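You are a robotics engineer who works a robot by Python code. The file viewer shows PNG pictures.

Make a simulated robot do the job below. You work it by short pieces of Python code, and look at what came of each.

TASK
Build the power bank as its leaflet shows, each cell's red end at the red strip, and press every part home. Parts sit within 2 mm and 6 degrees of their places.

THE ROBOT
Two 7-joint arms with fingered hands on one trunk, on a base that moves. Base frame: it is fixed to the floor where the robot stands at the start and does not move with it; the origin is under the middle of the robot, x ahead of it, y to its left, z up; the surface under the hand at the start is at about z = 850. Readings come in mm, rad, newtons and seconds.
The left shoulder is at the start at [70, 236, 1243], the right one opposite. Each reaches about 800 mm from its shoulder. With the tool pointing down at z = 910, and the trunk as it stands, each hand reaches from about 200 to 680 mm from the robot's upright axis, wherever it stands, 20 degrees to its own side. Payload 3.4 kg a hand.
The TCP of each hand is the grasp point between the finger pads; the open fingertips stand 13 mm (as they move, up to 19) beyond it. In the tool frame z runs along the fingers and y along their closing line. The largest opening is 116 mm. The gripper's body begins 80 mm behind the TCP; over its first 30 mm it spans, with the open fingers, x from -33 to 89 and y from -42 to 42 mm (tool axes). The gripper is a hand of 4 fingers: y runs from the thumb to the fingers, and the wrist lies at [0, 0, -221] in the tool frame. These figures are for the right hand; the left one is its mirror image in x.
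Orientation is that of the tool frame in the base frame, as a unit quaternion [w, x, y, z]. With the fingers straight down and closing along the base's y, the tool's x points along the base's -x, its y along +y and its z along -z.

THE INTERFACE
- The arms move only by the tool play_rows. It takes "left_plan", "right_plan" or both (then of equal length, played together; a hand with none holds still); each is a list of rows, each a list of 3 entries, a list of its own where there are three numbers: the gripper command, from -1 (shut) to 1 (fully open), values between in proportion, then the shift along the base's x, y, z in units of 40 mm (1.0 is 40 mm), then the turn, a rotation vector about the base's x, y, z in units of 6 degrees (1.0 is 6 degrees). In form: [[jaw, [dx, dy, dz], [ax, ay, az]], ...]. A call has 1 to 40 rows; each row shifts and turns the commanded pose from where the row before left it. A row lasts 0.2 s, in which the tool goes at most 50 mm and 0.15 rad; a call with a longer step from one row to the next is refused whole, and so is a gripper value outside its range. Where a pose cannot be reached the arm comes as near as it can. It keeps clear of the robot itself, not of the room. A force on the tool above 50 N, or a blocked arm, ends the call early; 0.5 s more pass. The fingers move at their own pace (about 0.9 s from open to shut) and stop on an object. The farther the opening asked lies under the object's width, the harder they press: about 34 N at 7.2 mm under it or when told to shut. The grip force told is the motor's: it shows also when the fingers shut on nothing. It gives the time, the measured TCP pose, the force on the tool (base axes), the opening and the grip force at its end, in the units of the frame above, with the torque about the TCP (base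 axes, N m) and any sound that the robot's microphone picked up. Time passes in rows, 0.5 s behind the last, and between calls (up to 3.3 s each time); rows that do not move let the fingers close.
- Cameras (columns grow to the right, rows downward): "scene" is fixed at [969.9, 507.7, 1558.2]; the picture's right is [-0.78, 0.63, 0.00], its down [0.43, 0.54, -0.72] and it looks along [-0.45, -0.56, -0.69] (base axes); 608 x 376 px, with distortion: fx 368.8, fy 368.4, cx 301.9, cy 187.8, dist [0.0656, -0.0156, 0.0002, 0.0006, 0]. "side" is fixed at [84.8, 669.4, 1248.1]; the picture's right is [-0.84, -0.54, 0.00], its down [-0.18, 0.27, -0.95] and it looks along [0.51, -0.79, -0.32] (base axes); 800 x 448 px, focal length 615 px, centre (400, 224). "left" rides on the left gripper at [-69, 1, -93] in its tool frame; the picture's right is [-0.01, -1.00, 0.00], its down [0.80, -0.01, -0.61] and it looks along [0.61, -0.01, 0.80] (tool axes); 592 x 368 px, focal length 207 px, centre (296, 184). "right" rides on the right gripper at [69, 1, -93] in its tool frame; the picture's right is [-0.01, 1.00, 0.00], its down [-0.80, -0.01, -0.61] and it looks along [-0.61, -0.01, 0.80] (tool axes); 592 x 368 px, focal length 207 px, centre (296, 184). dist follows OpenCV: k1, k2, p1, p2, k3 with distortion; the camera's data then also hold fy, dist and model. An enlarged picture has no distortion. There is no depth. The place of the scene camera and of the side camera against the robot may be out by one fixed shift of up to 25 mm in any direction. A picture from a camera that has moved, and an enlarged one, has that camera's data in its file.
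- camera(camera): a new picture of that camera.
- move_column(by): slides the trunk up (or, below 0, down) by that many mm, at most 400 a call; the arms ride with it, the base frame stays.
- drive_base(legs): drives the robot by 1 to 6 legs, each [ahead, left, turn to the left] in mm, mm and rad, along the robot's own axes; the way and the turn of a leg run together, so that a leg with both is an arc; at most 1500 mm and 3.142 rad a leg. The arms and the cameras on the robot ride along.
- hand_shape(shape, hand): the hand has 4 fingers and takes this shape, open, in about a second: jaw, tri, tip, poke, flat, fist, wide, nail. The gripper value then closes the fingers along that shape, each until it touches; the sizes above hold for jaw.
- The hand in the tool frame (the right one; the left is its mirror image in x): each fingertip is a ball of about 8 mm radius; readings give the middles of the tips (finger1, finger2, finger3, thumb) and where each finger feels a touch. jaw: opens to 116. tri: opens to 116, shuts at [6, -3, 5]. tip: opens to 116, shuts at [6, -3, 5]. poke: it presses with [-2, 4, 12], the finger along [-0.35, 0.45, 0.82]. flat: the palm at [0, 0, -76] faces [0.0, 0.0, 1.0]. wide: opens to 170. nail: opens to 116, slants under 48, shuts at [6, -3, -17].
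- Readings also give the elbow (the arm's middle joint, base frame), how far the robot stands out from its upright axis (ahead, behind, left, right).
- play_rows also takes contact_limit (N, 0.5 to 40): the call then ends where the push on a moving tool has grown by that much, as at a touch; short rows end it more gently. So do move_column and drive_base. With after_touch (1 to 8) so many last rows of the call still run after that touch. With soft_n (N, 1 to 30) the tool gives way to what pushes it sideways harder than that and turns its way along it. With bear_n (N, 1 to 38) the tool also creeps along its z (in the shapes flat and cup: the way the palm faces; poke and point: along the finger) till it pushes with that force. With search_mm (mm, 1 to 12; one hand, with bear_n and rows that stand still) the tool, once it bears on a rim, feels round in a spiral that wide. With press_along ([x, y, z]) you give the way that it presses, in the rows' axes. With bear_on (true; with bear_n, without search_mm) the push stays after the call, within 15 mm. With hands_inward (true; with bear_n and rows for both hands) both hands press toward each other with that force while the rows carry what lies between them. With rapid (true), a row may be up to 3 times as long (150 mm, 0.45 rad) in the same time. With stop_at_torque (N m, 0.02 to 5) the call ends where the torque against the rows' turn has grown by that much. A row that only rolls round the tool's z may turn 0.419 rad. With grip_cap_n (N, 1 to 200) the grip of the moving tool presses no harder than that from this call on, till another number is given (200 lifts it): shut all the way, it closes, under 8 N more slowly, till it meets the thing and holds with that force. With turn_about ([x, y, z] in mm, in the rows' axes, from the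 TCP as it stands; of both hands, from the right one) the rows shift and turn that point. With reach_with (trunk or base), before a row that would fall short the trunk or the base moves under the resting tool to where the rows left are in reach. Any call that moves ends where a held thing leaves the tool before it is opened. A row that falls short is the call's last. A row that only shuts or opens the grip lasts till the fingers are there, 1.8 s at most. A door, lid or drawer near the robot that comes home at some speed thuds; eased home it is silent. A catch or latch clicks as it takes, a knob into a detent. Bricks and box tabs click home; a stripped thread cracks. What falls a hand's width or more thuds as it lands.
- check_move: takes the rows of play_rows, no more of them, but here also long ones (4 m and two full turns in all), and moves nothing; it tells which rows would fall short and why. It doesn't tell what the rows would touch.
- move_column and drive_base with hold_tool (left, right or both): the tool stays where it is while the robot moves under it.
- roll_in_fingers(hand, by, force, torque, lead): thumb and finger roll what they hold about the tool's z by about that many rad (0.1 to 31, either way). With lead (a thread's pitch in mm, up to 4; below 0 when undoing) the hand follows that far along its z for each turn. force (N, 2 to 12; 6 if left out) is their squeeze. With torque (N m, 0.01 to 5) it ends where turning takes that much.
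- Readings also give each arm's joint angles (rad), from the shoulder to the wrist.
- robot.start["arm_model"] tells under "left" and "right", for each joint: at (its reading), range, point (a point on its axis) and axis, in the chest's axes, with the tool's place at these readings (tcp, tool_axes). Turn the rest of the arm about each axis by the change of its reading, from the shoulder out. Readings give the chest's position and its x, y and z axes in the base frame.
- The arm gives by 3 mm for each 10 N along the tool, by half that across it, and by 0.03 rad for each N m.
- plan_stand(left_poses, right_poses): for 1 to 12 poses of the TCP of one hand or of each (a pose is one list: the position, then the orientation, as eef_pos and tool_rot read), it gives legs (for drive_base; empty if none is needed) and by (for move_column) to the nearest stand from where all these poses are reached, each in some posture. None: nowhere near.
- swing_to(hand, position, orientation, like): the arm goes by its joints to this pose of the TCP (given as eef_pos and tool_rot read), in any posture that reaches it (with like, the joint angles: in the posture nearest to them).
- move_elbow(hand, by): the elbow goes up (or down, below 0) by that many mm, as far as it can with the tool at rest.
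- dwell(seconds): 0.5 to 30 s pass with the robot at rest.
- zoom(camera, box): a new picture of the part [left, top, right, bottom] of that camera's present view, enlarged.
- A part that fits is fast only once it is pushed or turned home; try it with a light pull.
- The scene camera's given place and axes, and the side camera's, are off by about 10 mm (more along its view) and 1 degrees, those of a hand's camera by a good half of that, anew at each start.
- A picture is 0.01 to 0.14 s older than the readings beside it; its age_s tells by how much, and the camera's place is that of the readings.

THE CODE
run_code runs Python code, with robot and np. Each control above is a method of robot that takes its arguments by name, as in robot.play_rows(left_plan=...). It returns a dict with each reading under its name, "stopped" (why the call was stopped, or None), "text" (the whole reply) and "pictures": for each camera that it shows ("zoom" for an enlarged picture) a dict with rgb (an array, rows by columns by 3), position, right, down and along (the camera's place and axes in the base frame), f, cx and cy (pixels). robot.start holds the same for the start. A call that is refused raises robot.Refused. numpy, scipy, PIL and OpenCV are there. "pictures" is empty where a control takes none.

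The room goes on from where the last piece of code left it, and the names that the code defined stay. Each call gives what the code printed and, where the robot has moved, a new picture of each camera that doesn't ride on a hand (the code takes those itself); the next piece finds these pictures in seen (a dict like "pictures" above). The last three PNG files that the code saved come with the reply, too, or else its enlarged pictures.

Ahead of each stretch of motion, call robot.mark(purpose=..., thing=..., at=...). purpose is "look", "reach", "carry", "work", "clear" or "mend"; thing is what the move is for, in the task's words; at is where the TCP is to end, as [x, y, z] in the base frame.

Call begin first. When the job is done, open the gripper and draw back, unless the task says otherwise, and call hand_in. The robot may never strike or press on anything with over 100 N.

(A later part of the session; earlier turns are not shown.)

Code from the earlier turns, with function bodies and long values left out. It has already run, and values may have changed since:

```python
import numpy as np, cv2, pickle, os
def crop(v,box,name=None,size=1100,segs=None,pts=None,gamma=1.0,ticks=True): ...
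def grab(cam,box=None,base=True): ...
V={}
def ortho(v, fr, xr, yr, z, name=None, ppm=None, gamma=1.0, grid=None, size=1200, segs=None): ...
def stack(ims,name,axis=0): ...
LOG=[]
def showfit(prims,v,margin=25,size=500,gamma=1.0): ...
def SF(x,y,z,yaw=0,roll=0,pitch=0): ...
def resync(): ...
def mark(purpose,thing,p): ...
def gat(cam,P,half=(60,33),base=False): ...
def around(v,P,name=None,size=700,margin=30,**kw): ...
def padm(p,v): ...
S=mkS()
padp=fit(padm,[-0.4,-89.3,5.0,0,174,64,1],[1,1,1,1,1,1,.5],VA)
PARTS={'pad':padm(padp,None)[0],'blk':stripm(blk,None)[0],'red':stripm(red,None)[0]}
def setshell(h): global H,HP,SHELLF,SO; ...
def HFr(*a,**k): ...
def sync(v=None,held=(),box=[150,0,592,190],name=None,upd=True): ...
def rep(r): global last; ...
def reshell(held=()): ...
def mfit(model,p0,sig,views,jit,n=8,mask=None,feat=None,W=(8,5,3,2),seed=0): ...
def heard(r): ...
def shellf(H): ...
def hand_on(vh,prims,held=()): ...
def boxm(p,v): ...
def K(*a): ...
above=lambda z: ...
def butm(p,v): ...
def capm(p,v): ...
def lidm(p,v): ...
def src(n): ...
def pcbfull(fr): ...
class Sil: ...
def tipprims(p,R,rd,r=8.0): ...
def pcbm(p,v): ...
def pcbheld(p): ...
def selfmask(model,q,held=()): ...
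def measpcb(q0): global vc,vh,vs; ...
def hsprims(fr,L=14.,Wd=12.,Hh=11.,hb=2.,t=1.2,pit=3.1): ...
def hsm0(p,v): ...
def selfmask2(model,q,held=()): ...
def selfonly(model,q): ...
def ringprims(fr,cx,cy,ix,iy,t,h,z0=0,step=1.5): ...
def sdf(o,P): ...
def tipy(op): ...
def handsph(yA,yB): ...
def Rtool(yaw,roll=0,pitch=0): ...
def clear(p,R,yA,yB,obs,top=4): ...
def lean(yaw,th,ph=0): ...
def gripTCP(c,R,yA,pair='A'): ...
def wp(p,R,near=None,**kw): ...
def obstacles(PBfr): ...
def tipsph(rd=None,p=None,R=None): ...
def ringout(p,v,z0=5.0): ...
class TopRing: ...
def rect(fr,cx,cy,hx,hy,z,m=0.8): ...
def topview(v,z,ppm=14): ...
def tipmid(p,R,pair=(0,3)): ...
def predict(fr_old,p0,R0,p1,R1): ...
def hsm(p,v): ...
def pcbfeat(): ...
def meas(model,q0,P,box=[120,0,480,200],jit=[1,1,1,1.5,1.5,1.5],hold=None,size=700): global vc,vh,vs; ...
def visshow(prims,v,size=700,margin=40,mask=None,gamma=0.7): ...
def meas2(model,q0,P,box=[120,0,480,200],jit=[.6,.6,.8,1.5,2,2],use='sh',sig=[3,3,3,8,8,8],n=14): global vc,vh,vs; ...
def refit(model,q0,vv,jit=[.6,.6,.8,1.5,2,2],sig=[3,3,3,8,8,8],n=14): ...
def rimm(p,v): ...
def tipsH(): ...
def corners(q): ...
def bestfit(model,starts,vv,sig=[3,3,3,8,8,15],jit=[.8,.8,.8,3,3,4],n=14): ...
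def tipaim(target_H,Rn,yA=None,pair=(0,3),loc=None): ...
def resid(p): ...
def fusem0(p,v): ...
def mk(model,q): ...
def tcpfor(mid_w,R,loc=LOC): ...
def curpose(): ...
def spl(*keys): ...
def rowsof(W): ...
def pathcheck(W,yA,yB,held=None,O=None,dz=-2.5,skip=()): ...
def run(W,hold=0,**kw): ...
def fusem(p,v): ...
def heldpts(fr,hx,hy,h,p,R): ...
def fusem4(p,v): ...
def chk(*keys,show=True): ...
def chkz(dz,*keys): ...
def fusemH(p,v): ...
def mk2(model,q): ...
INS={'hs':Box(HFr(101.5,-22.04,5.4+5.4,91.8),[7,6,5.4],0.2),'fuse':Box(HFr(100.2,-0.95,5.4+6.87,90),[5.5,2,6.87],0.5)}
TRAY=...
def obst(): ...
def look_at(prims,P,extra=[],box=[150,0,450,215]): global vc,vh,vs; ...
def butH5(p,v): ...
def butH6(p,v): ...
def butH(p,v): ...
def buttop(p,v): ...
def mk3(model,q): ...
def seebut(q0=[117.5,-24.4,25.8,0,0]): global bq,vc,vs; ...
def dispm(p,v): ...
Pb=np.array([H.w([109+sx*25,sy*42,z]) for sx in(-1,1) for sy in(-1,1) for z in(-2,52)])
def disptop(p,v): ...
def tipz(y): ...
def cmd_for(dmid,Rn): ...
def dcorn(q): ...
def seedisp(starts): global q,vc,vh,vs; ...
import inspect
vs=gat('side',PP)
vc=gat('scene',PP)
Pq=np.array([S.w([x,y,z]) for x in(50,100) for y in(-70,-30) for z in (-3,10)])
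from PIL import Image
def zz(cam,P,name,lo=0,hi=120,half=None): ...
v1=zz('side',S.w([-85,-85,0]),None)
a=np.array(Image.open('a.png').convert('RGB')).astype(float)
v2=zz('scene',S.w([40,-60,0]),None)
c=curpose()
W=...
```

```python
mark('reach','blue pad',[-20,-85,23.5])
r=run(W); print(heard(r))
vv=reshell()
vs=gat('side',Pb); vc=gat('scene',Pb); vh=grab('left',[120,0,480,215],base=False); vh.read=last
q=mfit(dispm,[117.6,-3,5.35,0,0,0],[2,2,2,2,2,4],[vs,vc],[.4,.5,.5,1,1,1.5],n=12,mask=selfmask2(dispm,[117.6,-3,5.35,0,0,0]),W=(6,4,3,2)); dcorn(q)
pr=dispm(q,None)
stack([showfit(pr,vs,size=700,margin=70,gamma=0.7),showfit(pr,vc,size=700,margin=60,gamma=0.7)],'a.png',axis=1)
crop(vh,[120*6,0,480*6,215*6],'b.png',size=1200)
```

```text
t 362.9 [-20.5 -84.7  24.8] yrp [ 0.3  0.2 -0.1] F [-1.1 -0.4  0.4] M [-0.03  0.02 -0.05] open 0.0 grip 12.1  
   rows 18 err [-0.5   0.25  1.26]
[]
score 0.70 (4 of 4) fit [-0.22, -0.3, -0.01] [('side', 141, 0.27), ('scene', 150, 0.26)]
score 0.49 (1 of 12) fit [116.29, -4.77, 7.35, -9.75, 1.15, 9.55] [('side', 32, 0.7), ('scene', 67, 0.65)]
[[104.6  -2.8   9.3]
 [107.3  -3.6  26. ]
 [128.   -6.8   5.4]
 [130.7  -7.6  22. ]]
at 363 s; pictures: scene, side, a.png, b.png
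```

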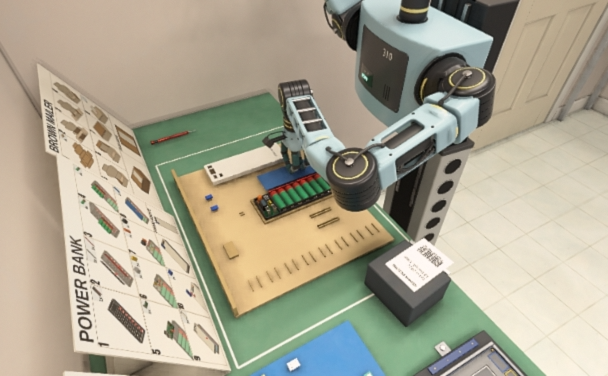

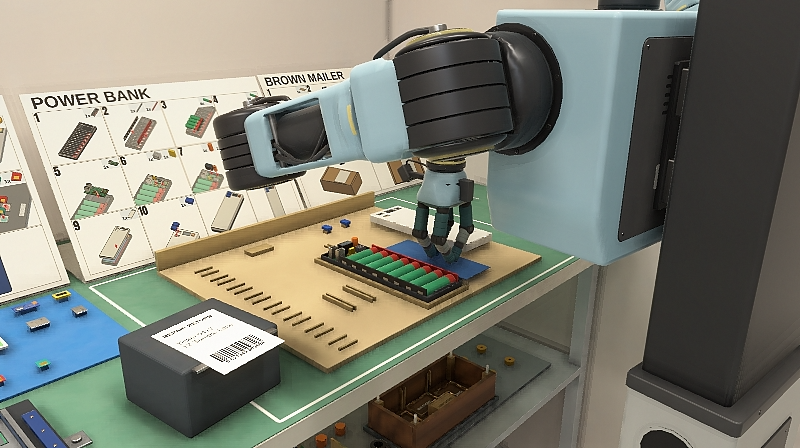

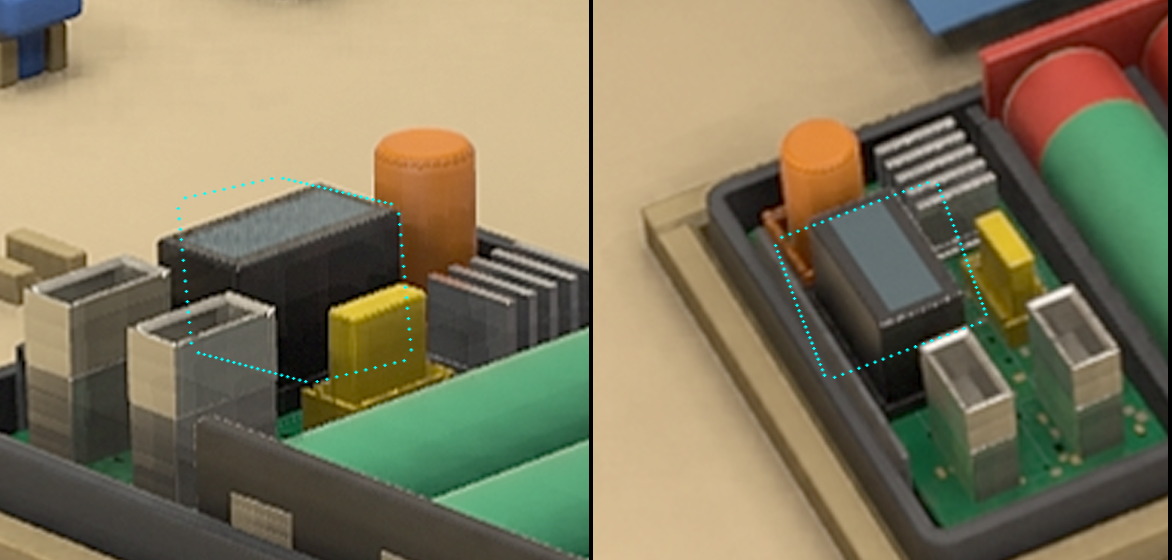

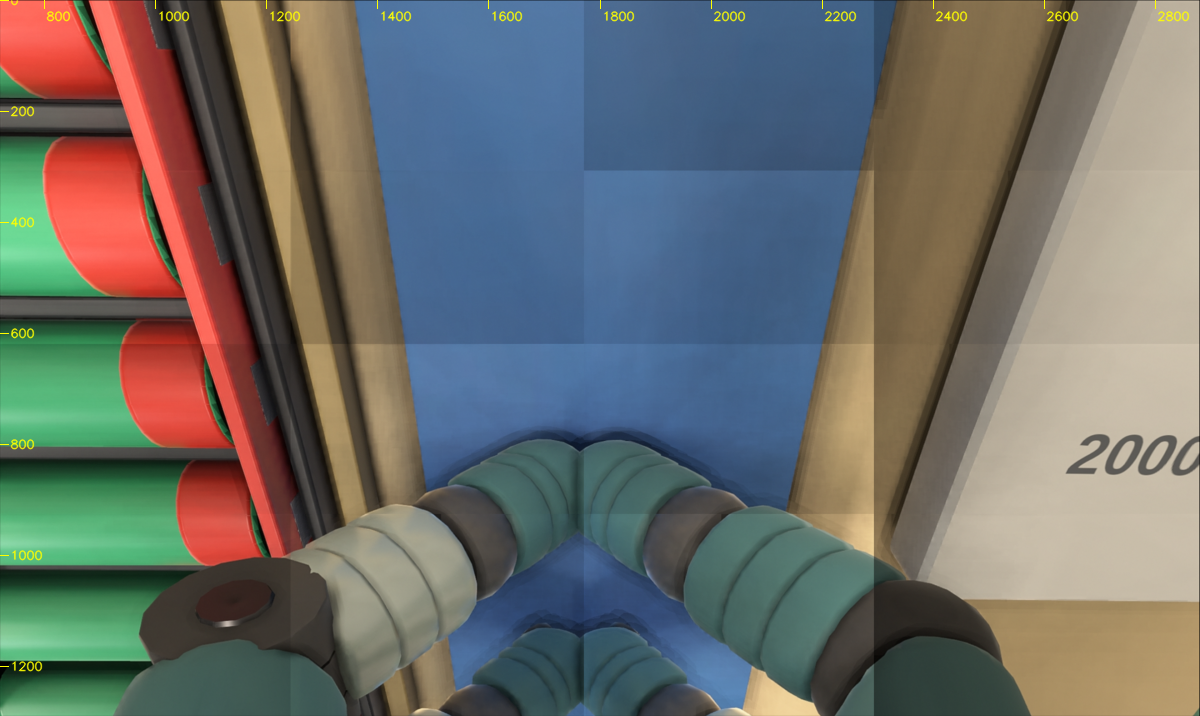

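```python
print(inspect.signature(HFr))
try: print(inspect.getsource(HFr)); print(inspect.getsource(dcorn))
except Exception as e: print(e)
for st in ([117.6,-3,5.35,90,0,0],):
    q=mfit(dispm,st,[2,2,2,2,2,2],[vs,vc],[.4,.5,.5,1,1,1],n=12,mask=selfmask2(dispm,st),W=(6,4,3,2)); dcorn(q)
pr=dispm(q,None)
stack([showfit(pr,vs,size=700,margin=70,gamma=0.7),showfit(pr,vc,size=700,margin=60,gamma=0.7)],'a.png',axis=1)
```

```text
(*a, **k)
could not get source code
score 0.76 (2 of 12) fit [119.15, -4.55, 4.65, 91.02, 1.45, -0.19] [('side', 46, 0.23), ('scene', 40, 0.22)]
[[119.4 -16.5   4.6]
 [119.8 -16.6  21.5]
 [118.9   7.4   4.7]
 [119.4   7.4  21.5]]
at 363 s; pictures: a.png
```

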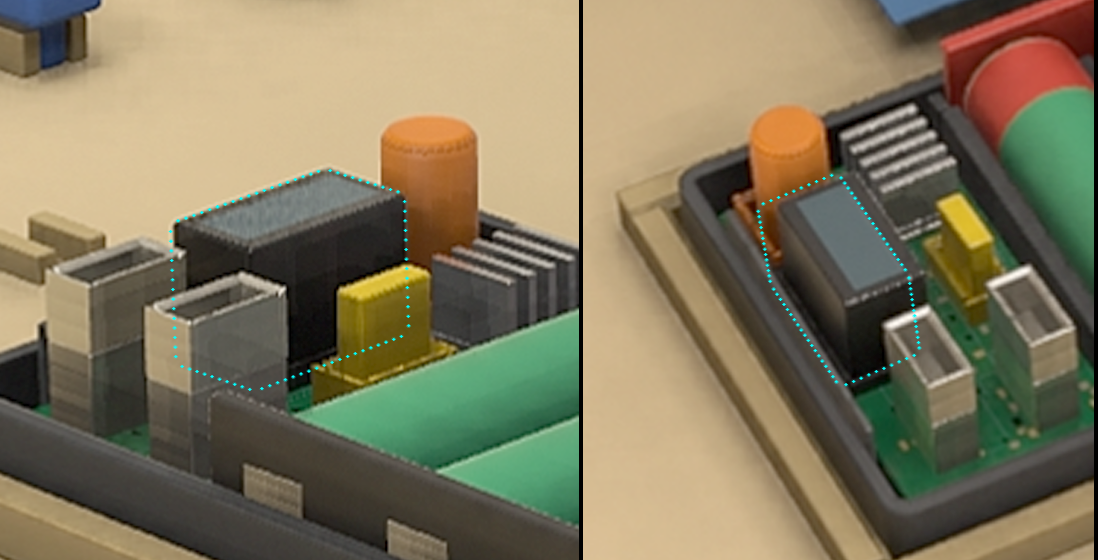

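```python
a=ortho(vs,H,(92,132),(-36,34),22.3,ppm=14,gamma=0.6,grid=5); b=ortho(vc,H,(92,132),(-36,34),22.3,ppm=14,gamma=0.6,grid=5)
stack([a,b],'a.png',axis=1)
```

```text
at 363 s; pictures: a.png
```

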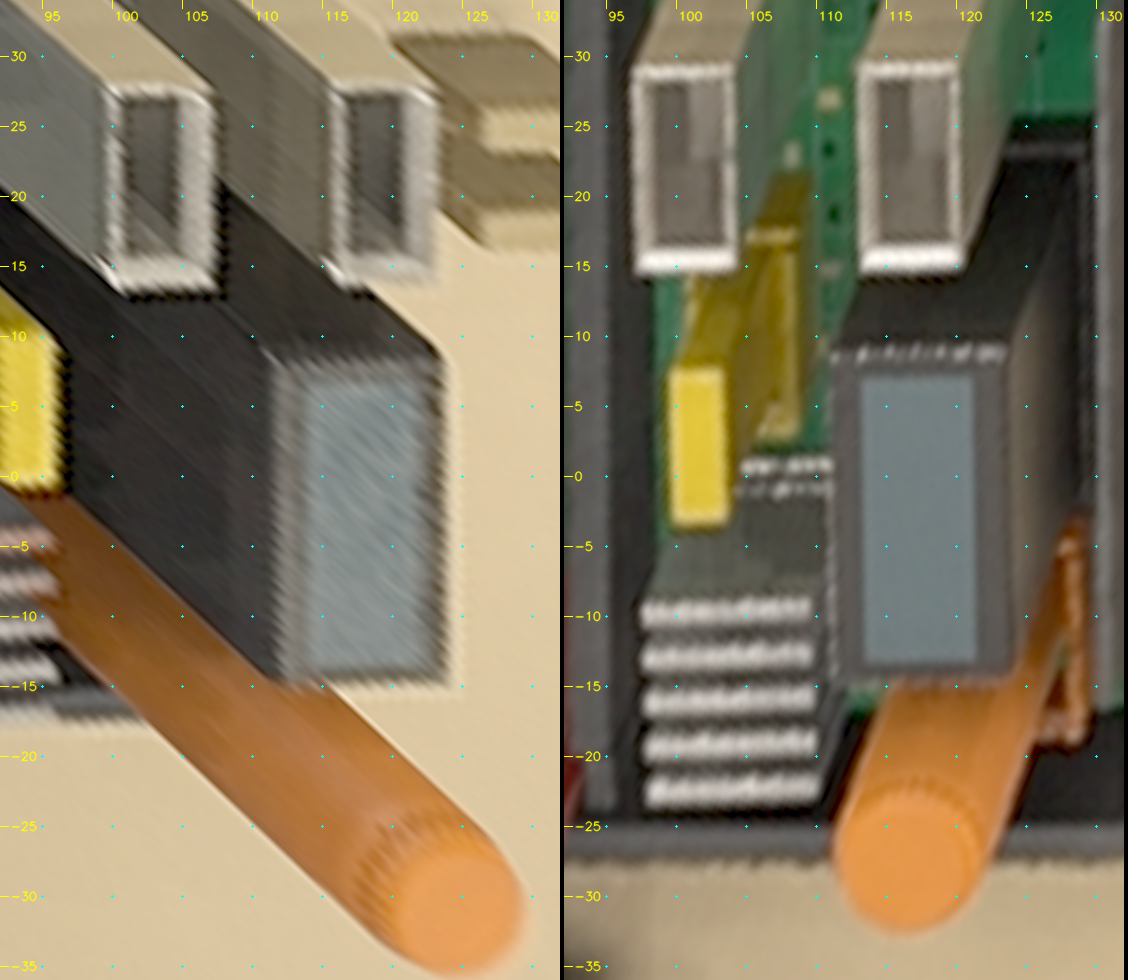

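```python
INS['disp']=dispm([117.3,-3,5.45,90,0,0],None)[0]
mark('work','blue pad',[-20,-95,18.7])
rows=[[-1,[0,0,0],[0,0,0]]]*2+[[-1,(S.R@np.array([0,-d,0])/40).tolist(),[0,0,0]] for d in (1.5,2.5,2.5,2.5,1.5)]
r=robot.play_rows(left_plan=rows,bear_n=2.5); rep(r); resync(); print(heard(r), curpose())
PADP=np.array([S.w([x,y,5]) for x in(-90,90) for y in(-135,-55)])
vs=gat('side',PADP); vc=gat('scene',PADP)
a=ortho(vs,S,(-110,110),(-150,-40),5.05,ppm=6,gamma=0.8,grid=10); b=ortho(vc,S,(-110,110),(-150,-40),5.05,ppm=6,gamma=0.8,grid=10)
stack([a,b],'a.png',axis=0)
```

```text
t 364.7 [-21.4 -96.5  20.8] yrp [ 0.3  0.2 -0.2] F [0.4 0.1 0.9] M [ 0.02 -0.06  0.02] open 0.0 grip 11.8  
[] [-21.39 -96.55  20.76   0.3    0.25  -0.21   0.  ]
at 365 s; pictures: scene, side, a.png
```

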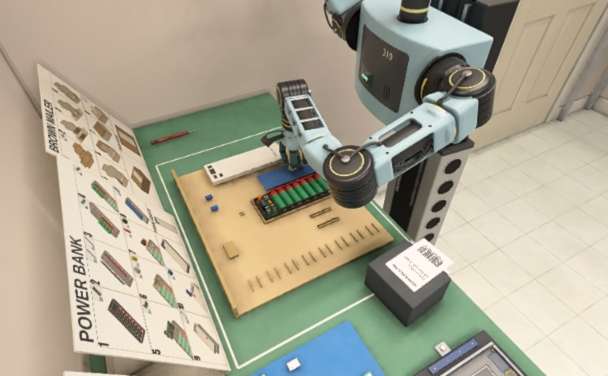

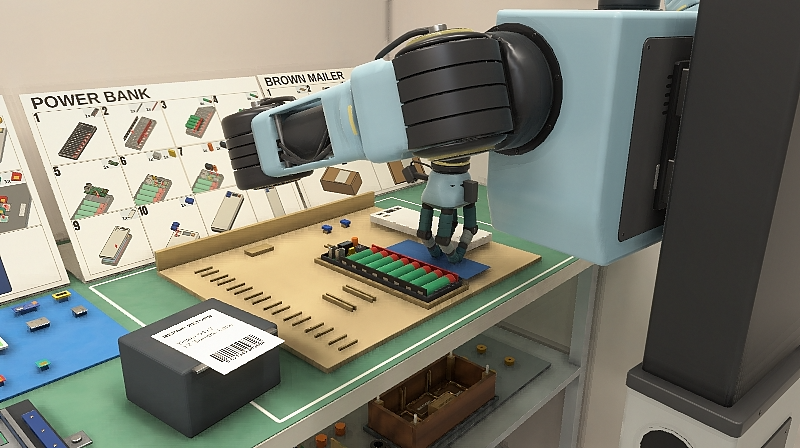

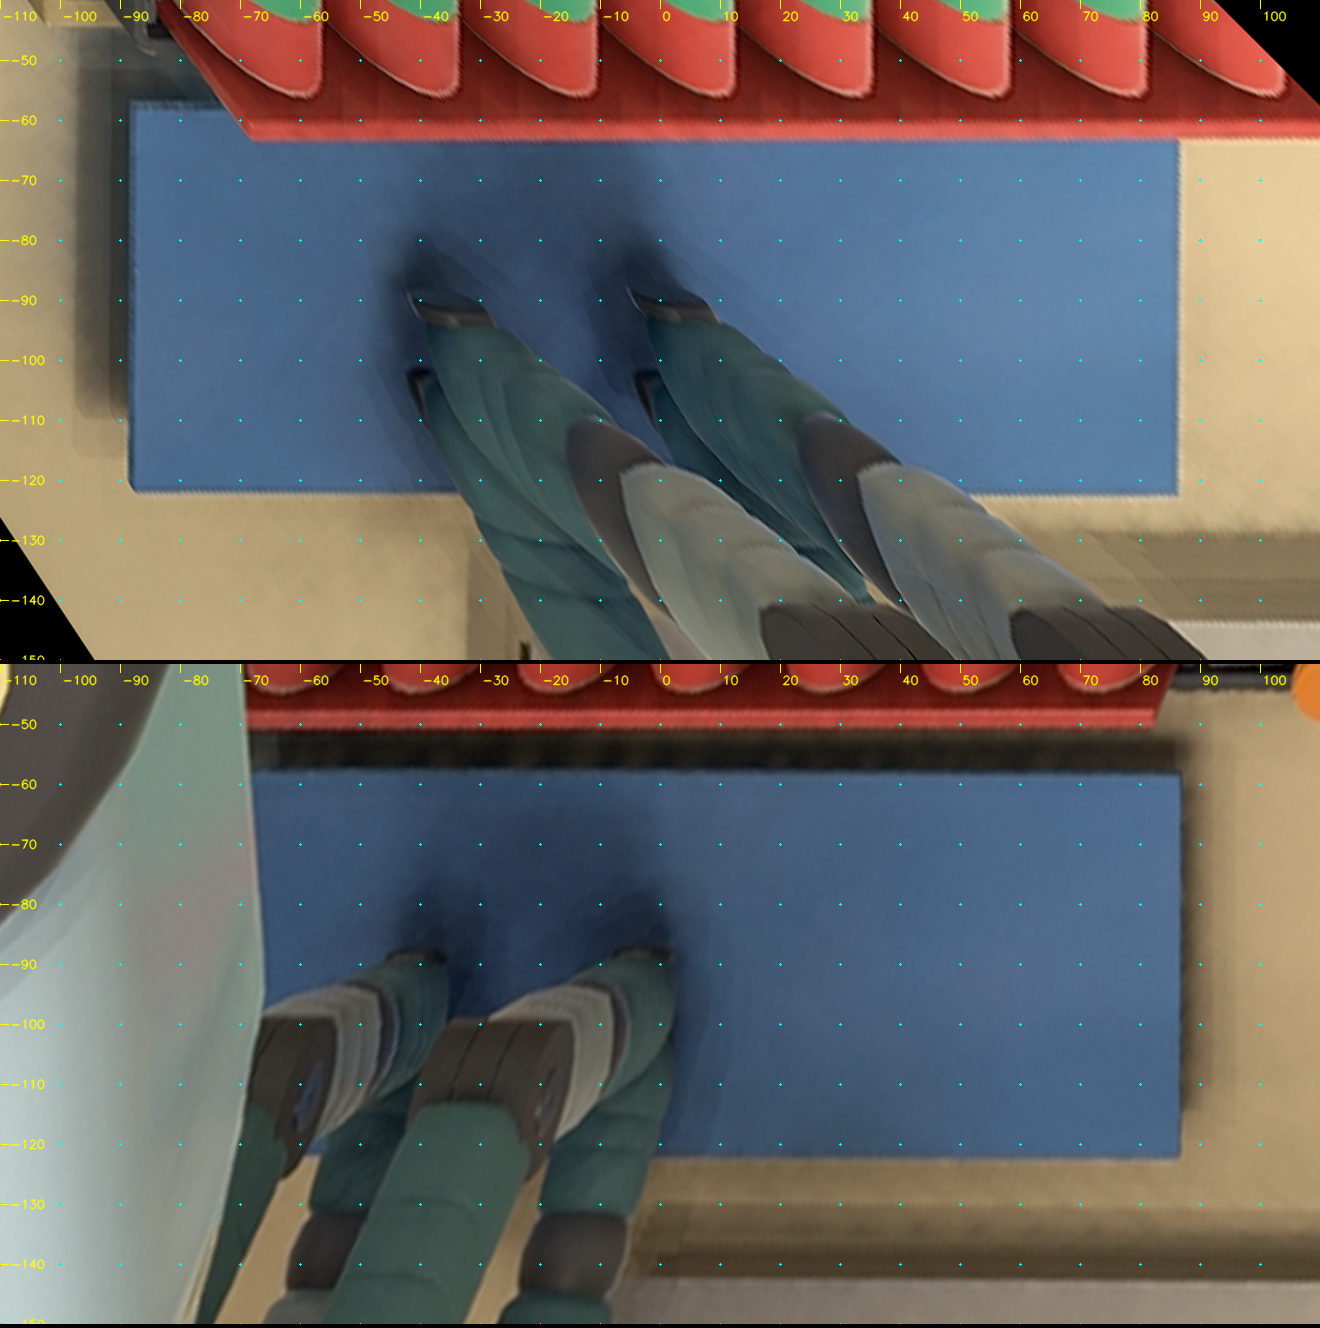

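```python
print(last['text'])
vh=grab('left',[0,0,592,260],base=False); vh.read=last
sync(vh,upd=False,name='a.png'); print(tipsH())
Pt=np.array([S.w([x,y,z]) for x in(-48,6) for y in(-110,-82) for z in (5,25)])
around(vs,Pt,'b.png',size=1200,margin=5,gamma=0.7)
```

```text
time: 364.7
left_eef_pos: [514.8, -124.2, 880.1]
left_tool_rot: [0.002, 0.079, 0.997, 0.002]
left_contact_force: [0.4, 0.0, 0.9]
left_moment: [0.01, -0.06, 0.02]
left_opening: 0.0
left_grip_force: 11.8
left_shape: tip
left_fingertips: [[-18.7, 4.7, 4.8], [19.0, 5.4, 3.9], [19.8, -6.0, 4.3], [-19.4, -5.9, 4.3]]
left_joint angles: [1.26, 0.236, -1.529, 1.916, -1.869, 1.646, 0.213]
left_elbow: [595.9, 168.9, 1088.1]
right_eef_pos: [513.1, -273.8, 1310.6]
right_tool_rot: [-0.001, 0.14, 0.99, 0.0]
right_contact_force: [-0.5, -0.2, -0.2]
right_moment: [-0.01, 0.0, 0.0]
right_opening: 115.7
right_grip_force: 0.0
right_shape: jaw
right_fingertips: [[19.1, 66.6, 5.1], [-18.8, 66.3, 4.9], [-19.2, -65.7, 5.2], [18.8, -66.4, 5.3]]
right_joint angles: [-0.429, 2.555, 1.187, 1.428, -0.682, 1.998, 2.424]
right_elbow: [280.1, -401.3, 1386.4]
left joints allow a turn about the tool's z of: [3.142, -2.967]
trunk travel left (down, up): [-678.0, 262.0]
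robot x, y, heading: [202.4, 1.1, -0.278]
stands out: [428.0, 263.0, 324.0, 441.0]
chest position: [207.6, -0.9, 1171.5]
chest axes: [[0.9608, -0.2773, -0.0023], [0.2773, 0.9608, 0.0007], [0.002, -0.0013, 1.0]]
stops so far: 1
   locate n 181 med 0.48 in1.5 0.84 extra [-0.16  0.05  0.06] [0.16 0.53 0.23] sd [0.08 0.14 0.1 ]
   true [-20.25 -94.89  20.1 ] yaw 0.26 roll 0.16 pitch -0.02
   scores [0.72, 0.72, 0.57, 0.55, 0.46, 0.39, 0.37] true-cmd [ 1.14  1.66 -0.66] [-0.09  0.19 -0.04]
[array([ -1.3, -89.8,  15.3]), array([-39. , -89.3,  16.2]), array([ -39.8, -100.7,   15.8]), array([  -0.6, -100.4,   15.8])]
at 365 s; pictures: a.png, b.png
```

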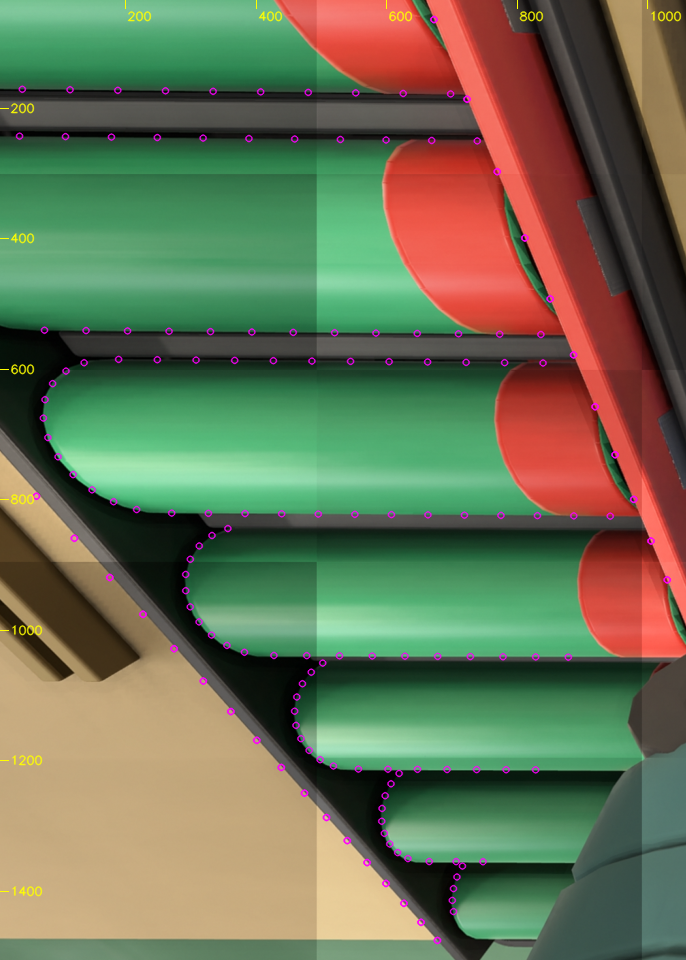

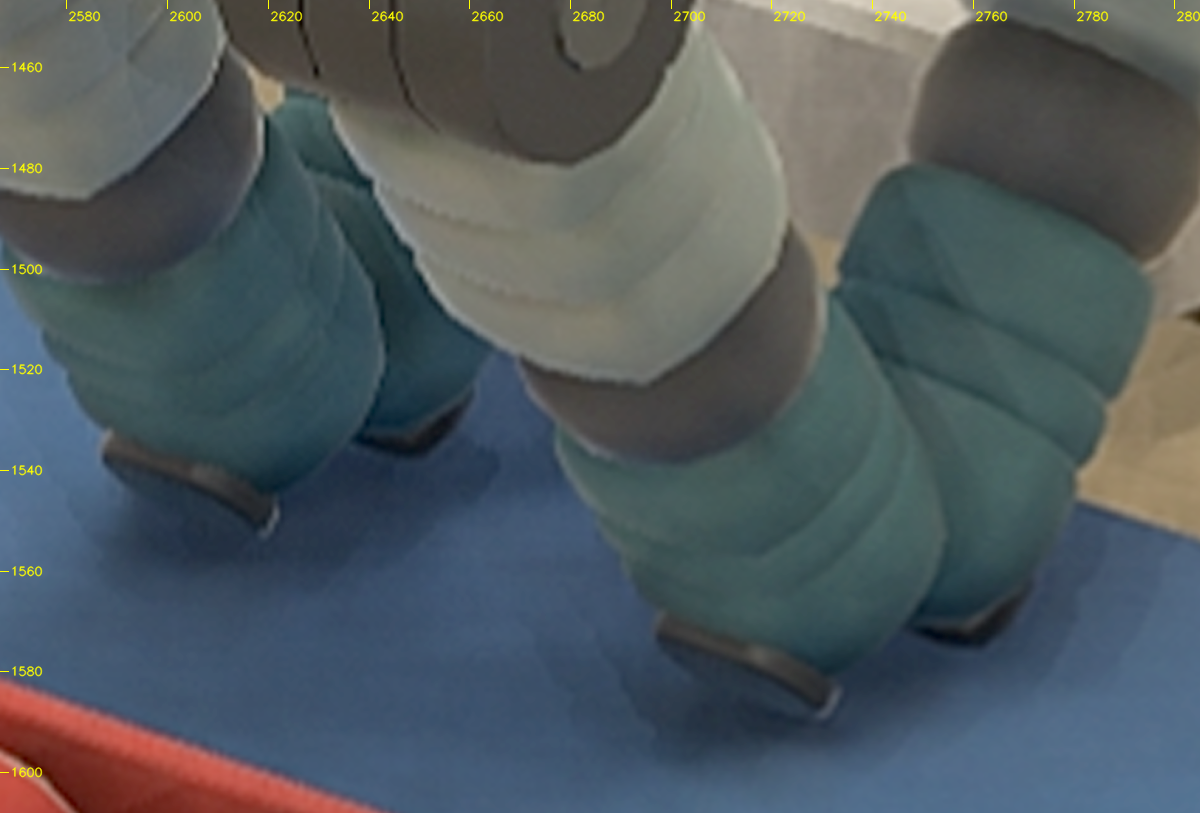

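```python
mark('work','blue pad',[-21,-105,18.4])
W=spl(dict(d=[0,0.5,-2.4],n=2),dict(d=[0,-9.5,0],n=5))
r=run(W); print(heard(r),[l for l in r['text'].split('\n') if 'touch' in l])
vs=gat('side',PADP); vc=gat('scene',PADP)
a=ortho(vs,S,(-110,110),(-150,-40),5.05,ppm=6,gamma=0.8,grid=10); b=ortho(vc,S,(-110,110),(-150,-40),5.05,ppm=6,gamma=0.8,grid=10)
stack([a,b],'a.png',axis=0)
```

```text
t 366.6 [ -19.9 -104.9   20.3] yrp [ 0.1 -0.1 -0.1] F [0.2 2.3 7.3] M [ 0.05 -0.12  0.05] open 0.0 grip 12.4  
   rows 7 err [1.48 0.63 1.9 ]
[] []
at 367 s; pictures: scene, side, a.png
```

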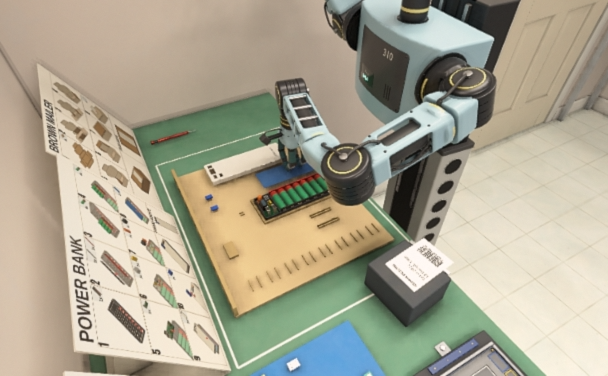

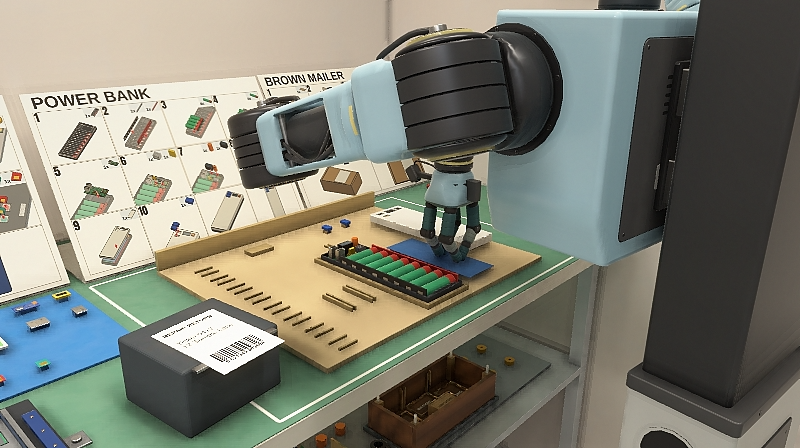

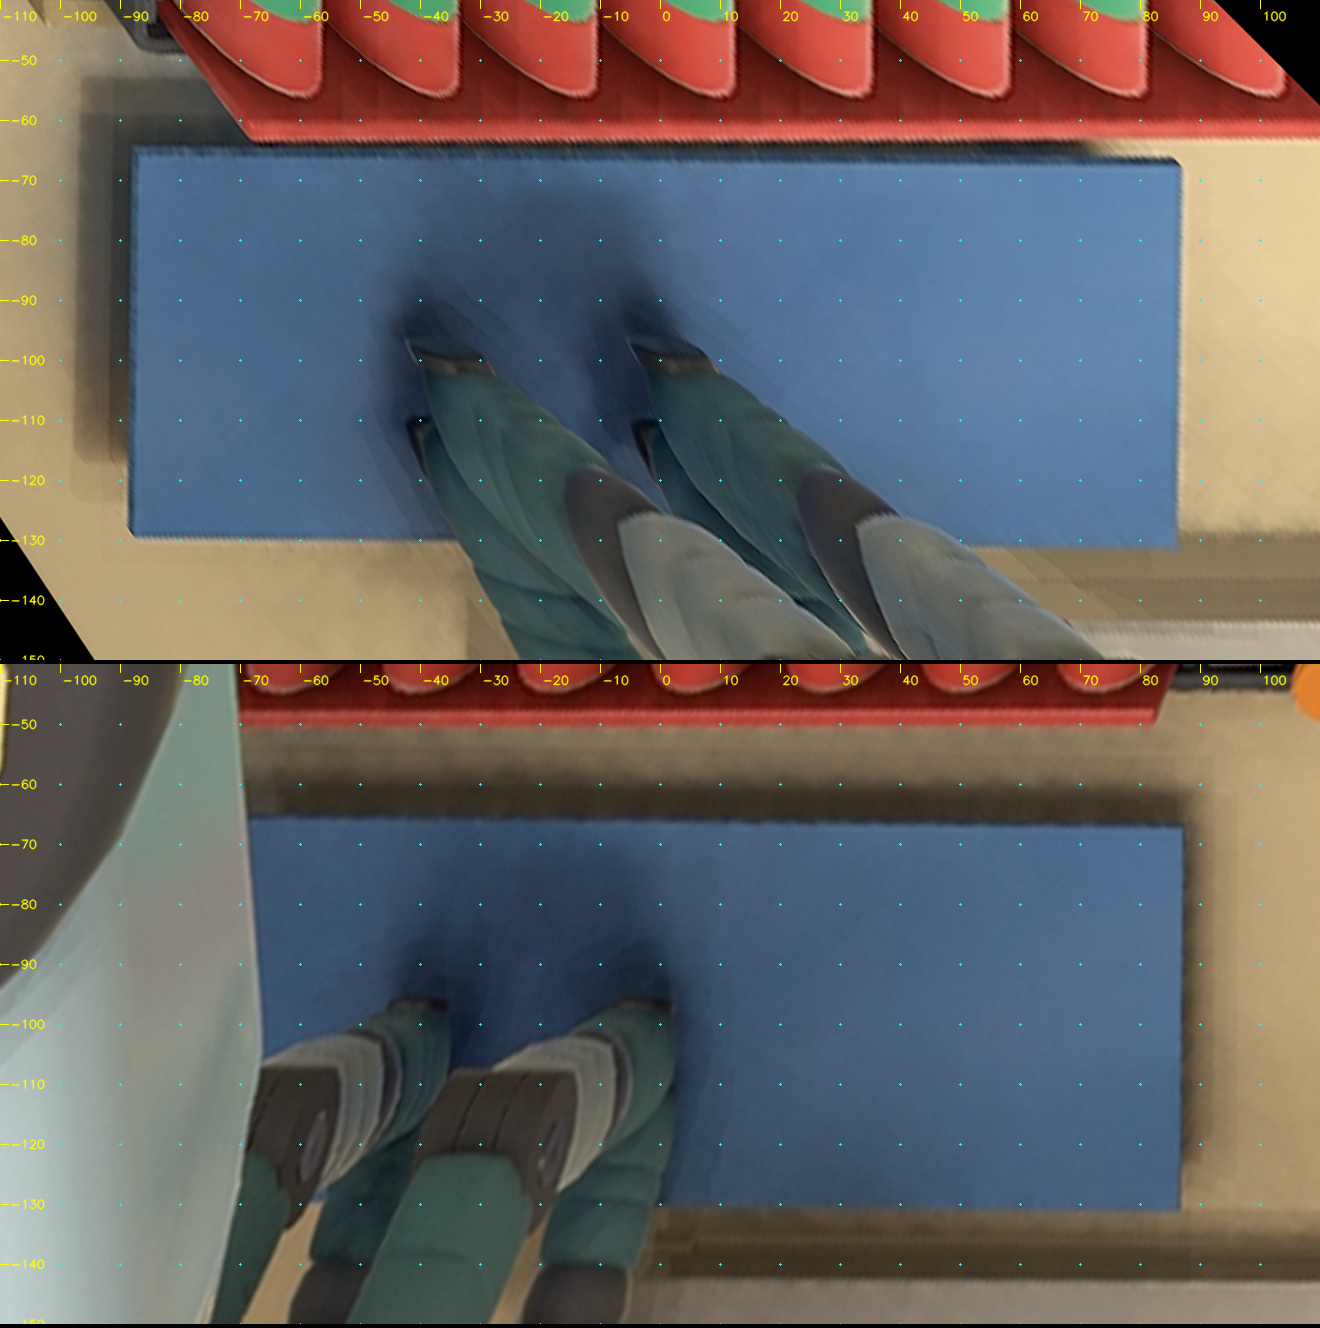

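```python
q=mfit(lambda p,v:padm([*p,174.0,64.0,1.0],v),[-0.6,-97.9,5.05,-0.6],[1,1,0.3,1],[vs,vc],[.4,.4,.1,.3],n=6,W=(6,4,3,2))
padp=np.r_[q,174,64,1.0]; TRAY['pad']=padm(padp,None)[0]; print(padp)
PF=SF(*q); g=S.l(PF.w([-52,0,0])); print(g)
W=spl(dict(d=[0,0,7],n=1),dict(d=[-7,2,8],open=20,n=2),dict(p=[g[0]+2,g[1]-1.5,31],open=70,yaw=q[3],roll=0,pitch=0,n=4),dict(p=[g[0],g[1]-1.5,22.5],n=3))
pathcheck(W,43,43,dz=0); print(robot.check_move(left_plan=rowsof(W)[0])['text'][:100])
```

```text
score 0.57 (6 of 6) fit [-0.38, -98.64, 5.17, -0.72] [('side', 99, 0.28), ('scene', 87, 0.57)]
[ -0.38 -98.64   5.17  -0.72 174.    64.     1.  ]
[-52.37 -97.98   5.17]
rows 10 max step 7.1 max turn 0.4
[(-6.9, 'lid'), (-1.6, 'lid'), (1.1, 'lid'), (0.9, 'lid'), (0.5, 'lid'), (0.9, 'lid'), (4.3, 'lid'), (4.3, 'lid'), (3.8, 'lid'), (4.0, 'lid')]
every row is in reach
left fingertips at the last pose, as now bent (base frame): [[504.0, -120.0, 8
at 367 s; pictures: scene, side
```

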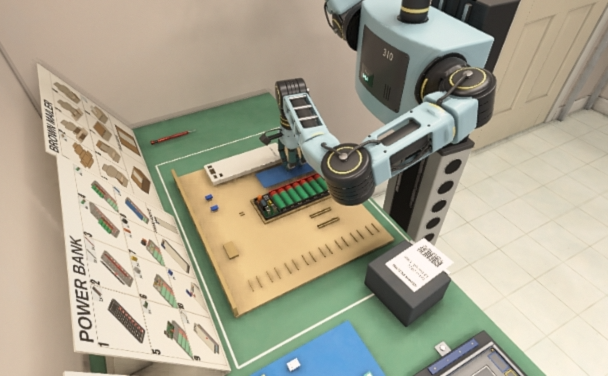

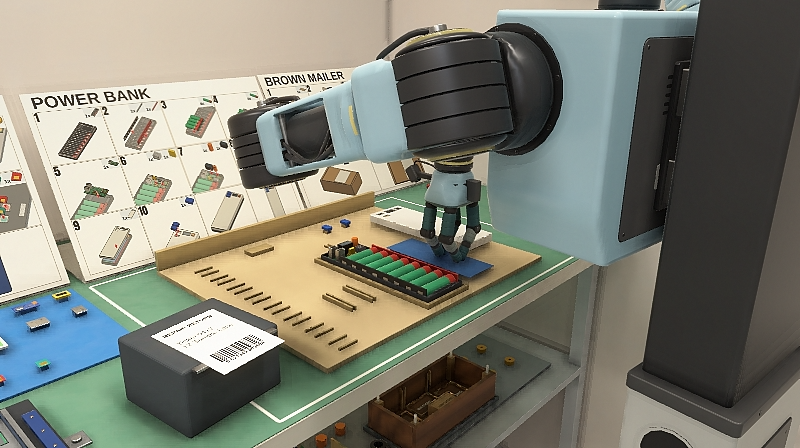

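```python
W=spl(dict(d=[0,0,7],n=1),dict(d=[-13,3,7],open=8,n=2),dict(p=[g[0]+1,-99,31],open=70,yaw=q[3],roll=0,pitch=0,n=4),dict(p=[g[0],-99,22.5],n=3))
mark('reach','blue pad',[g[0],-98.5,12.5])
r=run(W); print(heard(r))
vh=grab('left',[0,0,592,300],base=False); vh.read=last
sync(vh,upd=False); print(tipsH())
Pt=np.array([S.w([x,y,z]) for x in(-85,-20) for y in(-150,-45) for z in (0,30)])
vs=gat('side',np.r_[Pt,PADP]); vc=gat('scene',np.r_[Pt,PADP])
around(vs,Pt,'a.png',size=1400,margin=5,gamma=0.7); crop(vh,[100*6,60*6,500*6,240*6],'b.png',size=1400)
```

```text
t 369.0 [-52.3 -97.9  21.9] yrp [-0.9 -0.4  0.5] F [-0.6  0.3 -0.2] M [-0.02 -0.02  0.01] open 69.1 grip 0.1  
   rows 10 err [ 0.09  1.11 -0.64]
[]
   locate n 134 med 0.58 in1.5 0.73 extra [-0.01  0.01  0.06] [ 0.76  0.42 -0.03] sd [0.07 0.18 0.13]
   true [-50.71 -97.44  21.53] yaw -1.01 roll -0.29 pitch 0.63
   scores [0.64, 0.64, 0.64, 0.58, 0.55, 0.49, 0.37] true-cmd [ 1.67  1.56 -0.97] [-0.29  0.62 -0.29]
[array([-30.8, -55. ,  15.9]), array([-69. , -53.9,  18.2]), array([ -69.5, -140. ,   16.4]), array([ -32.6, -140.8,   16.7])]
at 369 s; pictures: scene, side, a.png, b.png
```

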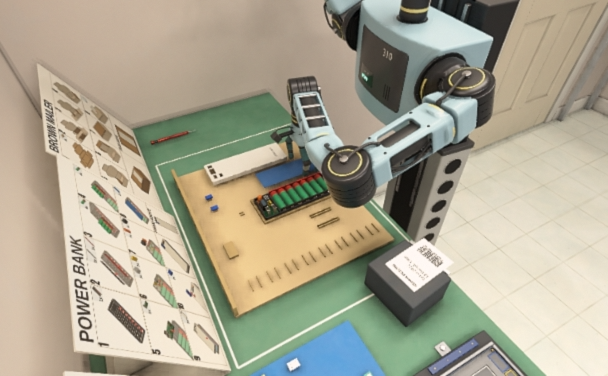

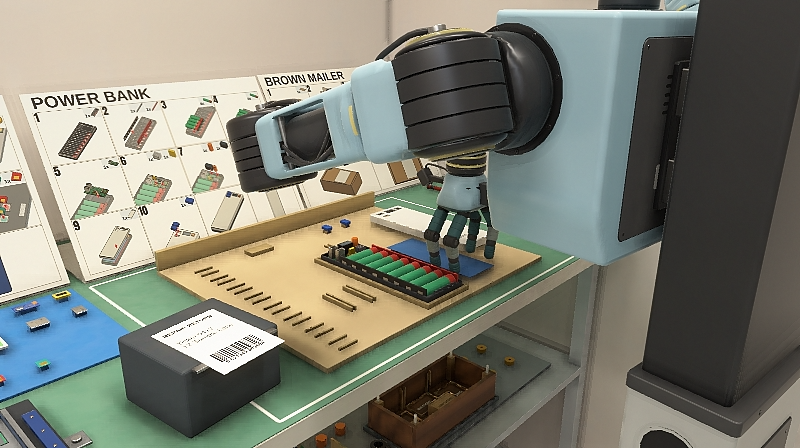

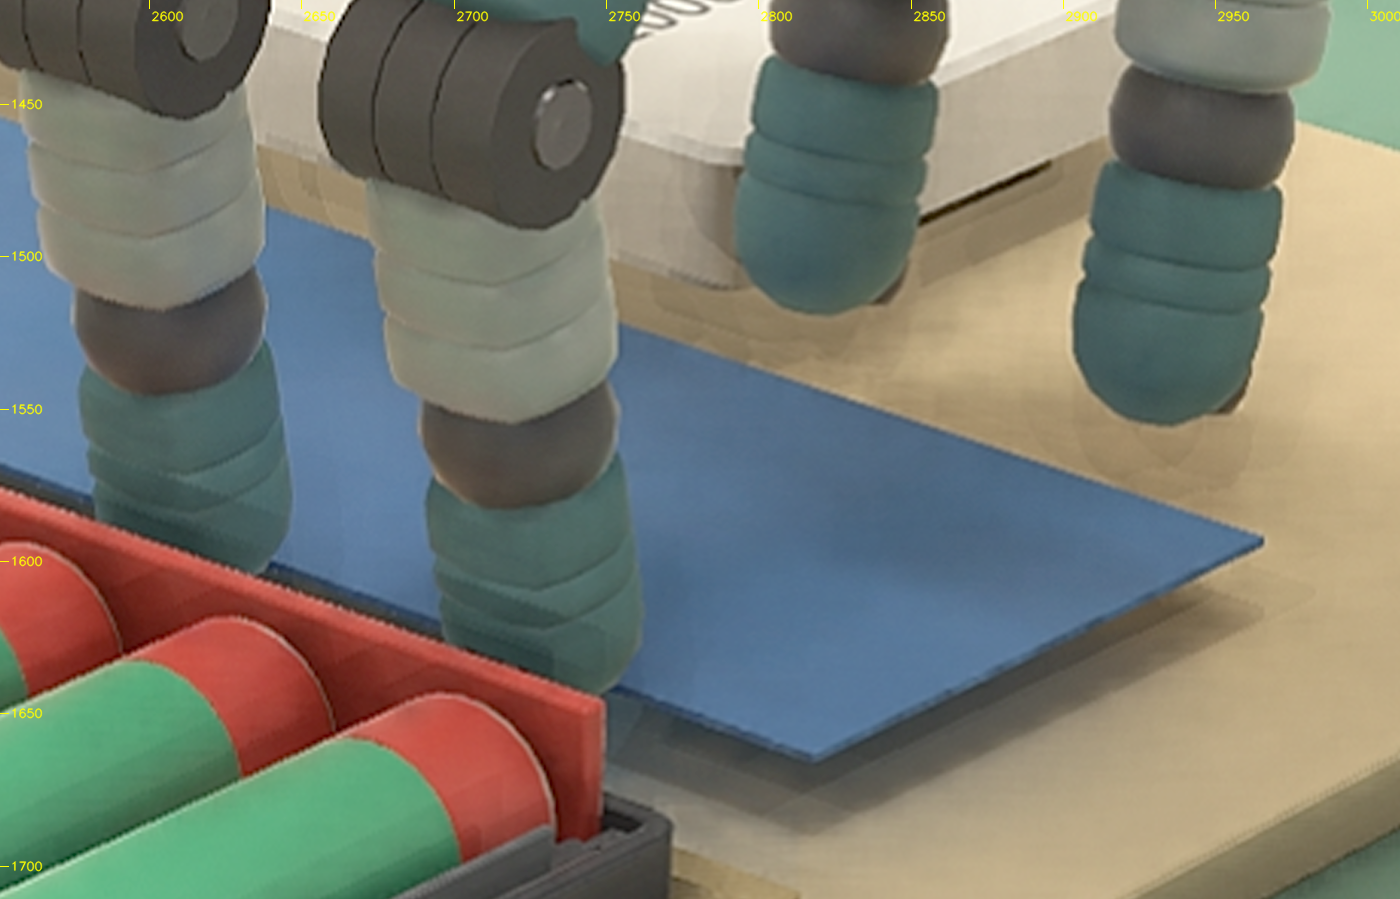

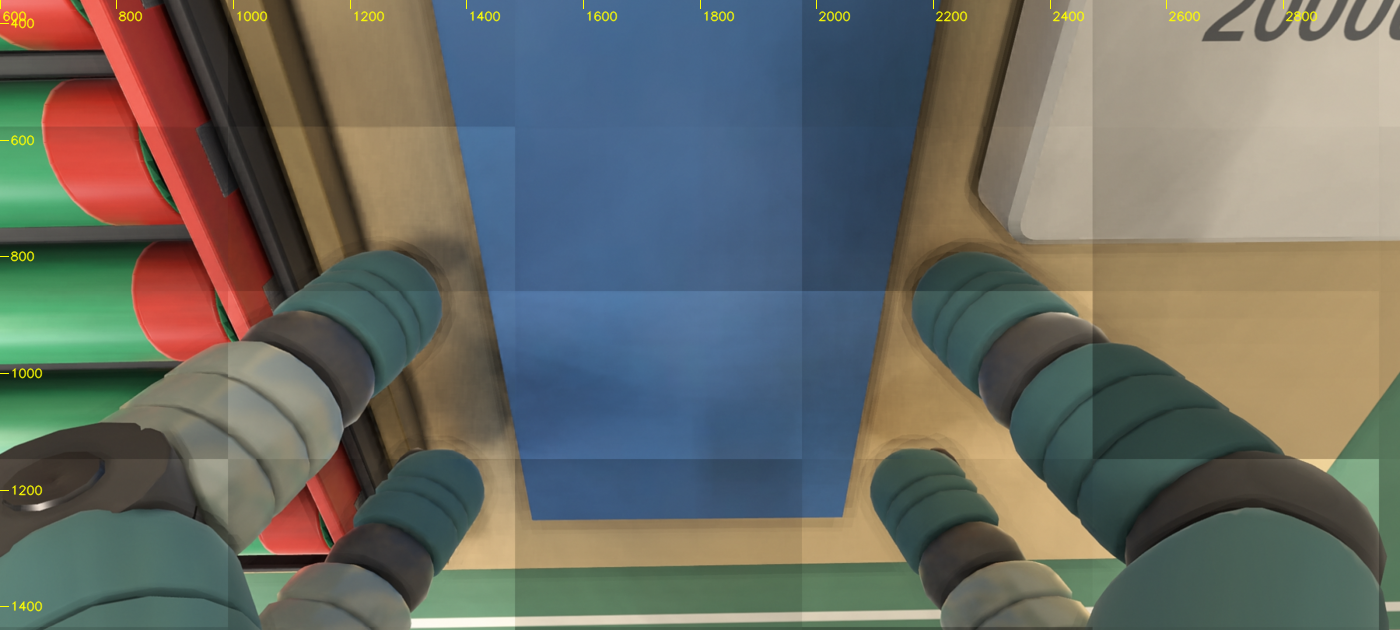

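```python
def tipfit(vv,p,R):
    # fit the 4 tip balls rigidly in the fixed cameras
    T=np.array(last['left_fingertips']); 
    return T
p,R=hand_on(vh,padm(padp,None)); print(S.l(p),[np.round(S.l(p+R@np.array(t)),1) for t in last['left_fingertips']])
tp=tipsph(None,p,R)
stack([showfit(tp+padm(padp,None),vs,size=1300,gamma=.8)],'a.png'); stack([showfit(tp+padm(padp,None),vh,size=1100,margin=30,gamma=.8)],'b.png')
```

```text
   locate n 61 med 0.05 in1.5 1.00 extra [ 0.09 -0.02  0.12] [-0.33  0.46  0.22] sd [0.13 0.22 0.13]
   true [-50.74 -96.31  21.23] yaw -1.07 roll -0.31 pitch 0.53
   scores [0.99, 0.99, 0.76, 0.76, 0.11] true-cmd [ 1.63  2.69 -1.27]
[-50.74 -96.31  21.23] [array([-31. , -54.2,  15.6]), array([-69.3, -53.1,  17.9]), array([ -69.8, -139.1,   16. ]), array([ -32.9, -140. ,   16.4])]
at 369 s; pictures: a.png, b.png
```

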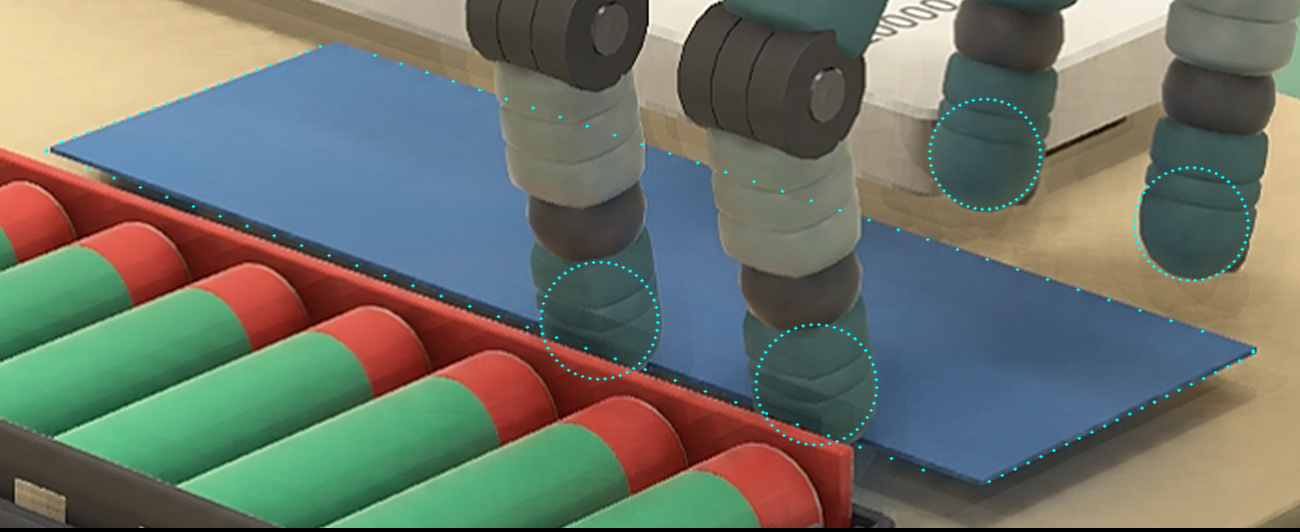

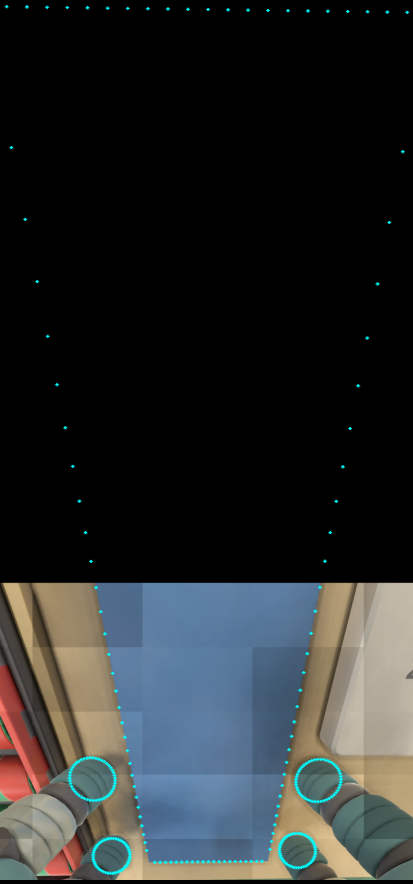

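```python
W=spl(dict(d=[0,-2.3,-4],pitch=-0.3,n=2),dict(d=[0,0,-6.3],n=4))
r=run(W,contact_limit=2.5); print(heard(r),[l for l in r['text'].split('\n') if 'touch' in l])
vh=grab('left',[100,0,492,240],base=False); vh.read=last
vs=gat('side',np.r_[Pt,PADP])
p,R=hand_on(vh,padm(padp,None)); print(S.l(p),[np.round(S.l(p+R@np.array(t)),1) for t in last['left_fingertips']])
tp=tipsph(None,p,R)
stack([showfit(tp+padm(padp,None),vs,size=1300,gamma=.8)],'a.png'); stack([showfit(tp,vh,size=1100,margin=60,gamma=.8)],'b.png')
```

```text
t 370.8 [-51.3 -99.6  12.7] yrp [-1.  -0.5  0.2] F [0.  0.5 0.9] M [ 0.02 -0.02  0.01] open 69.4 grip 0.0 STOP stopped in row 6 (left hand): the force on the tool changed by as much as was asked; the c 
[] []
   locate n 59 med 0.03 in1.5 1.00 extra [ 0.11 -0.01  0.07] [-1.48 -0.85  1.65] sd [0.16 0.22 0.12]
   true [-51.18 -98.36  11.89] yaw -1.08 roll -0.47 pitch 0.20
   scores [0.99, 0.99, 0.67, 0.67, 0.44] true-cmd [ 0.12  1.2  -0.77]
[-51.18 -98.36  11.89] [array([-31.4, -56.3,   6.3]), array([-69.7, -55.1,   8.3]), array([ -70.2, -141.2,    6.7]), array([ -33.3, -142. ,    7.3])]
at 371 s; pictures: scene, side, a.png, b.png
```

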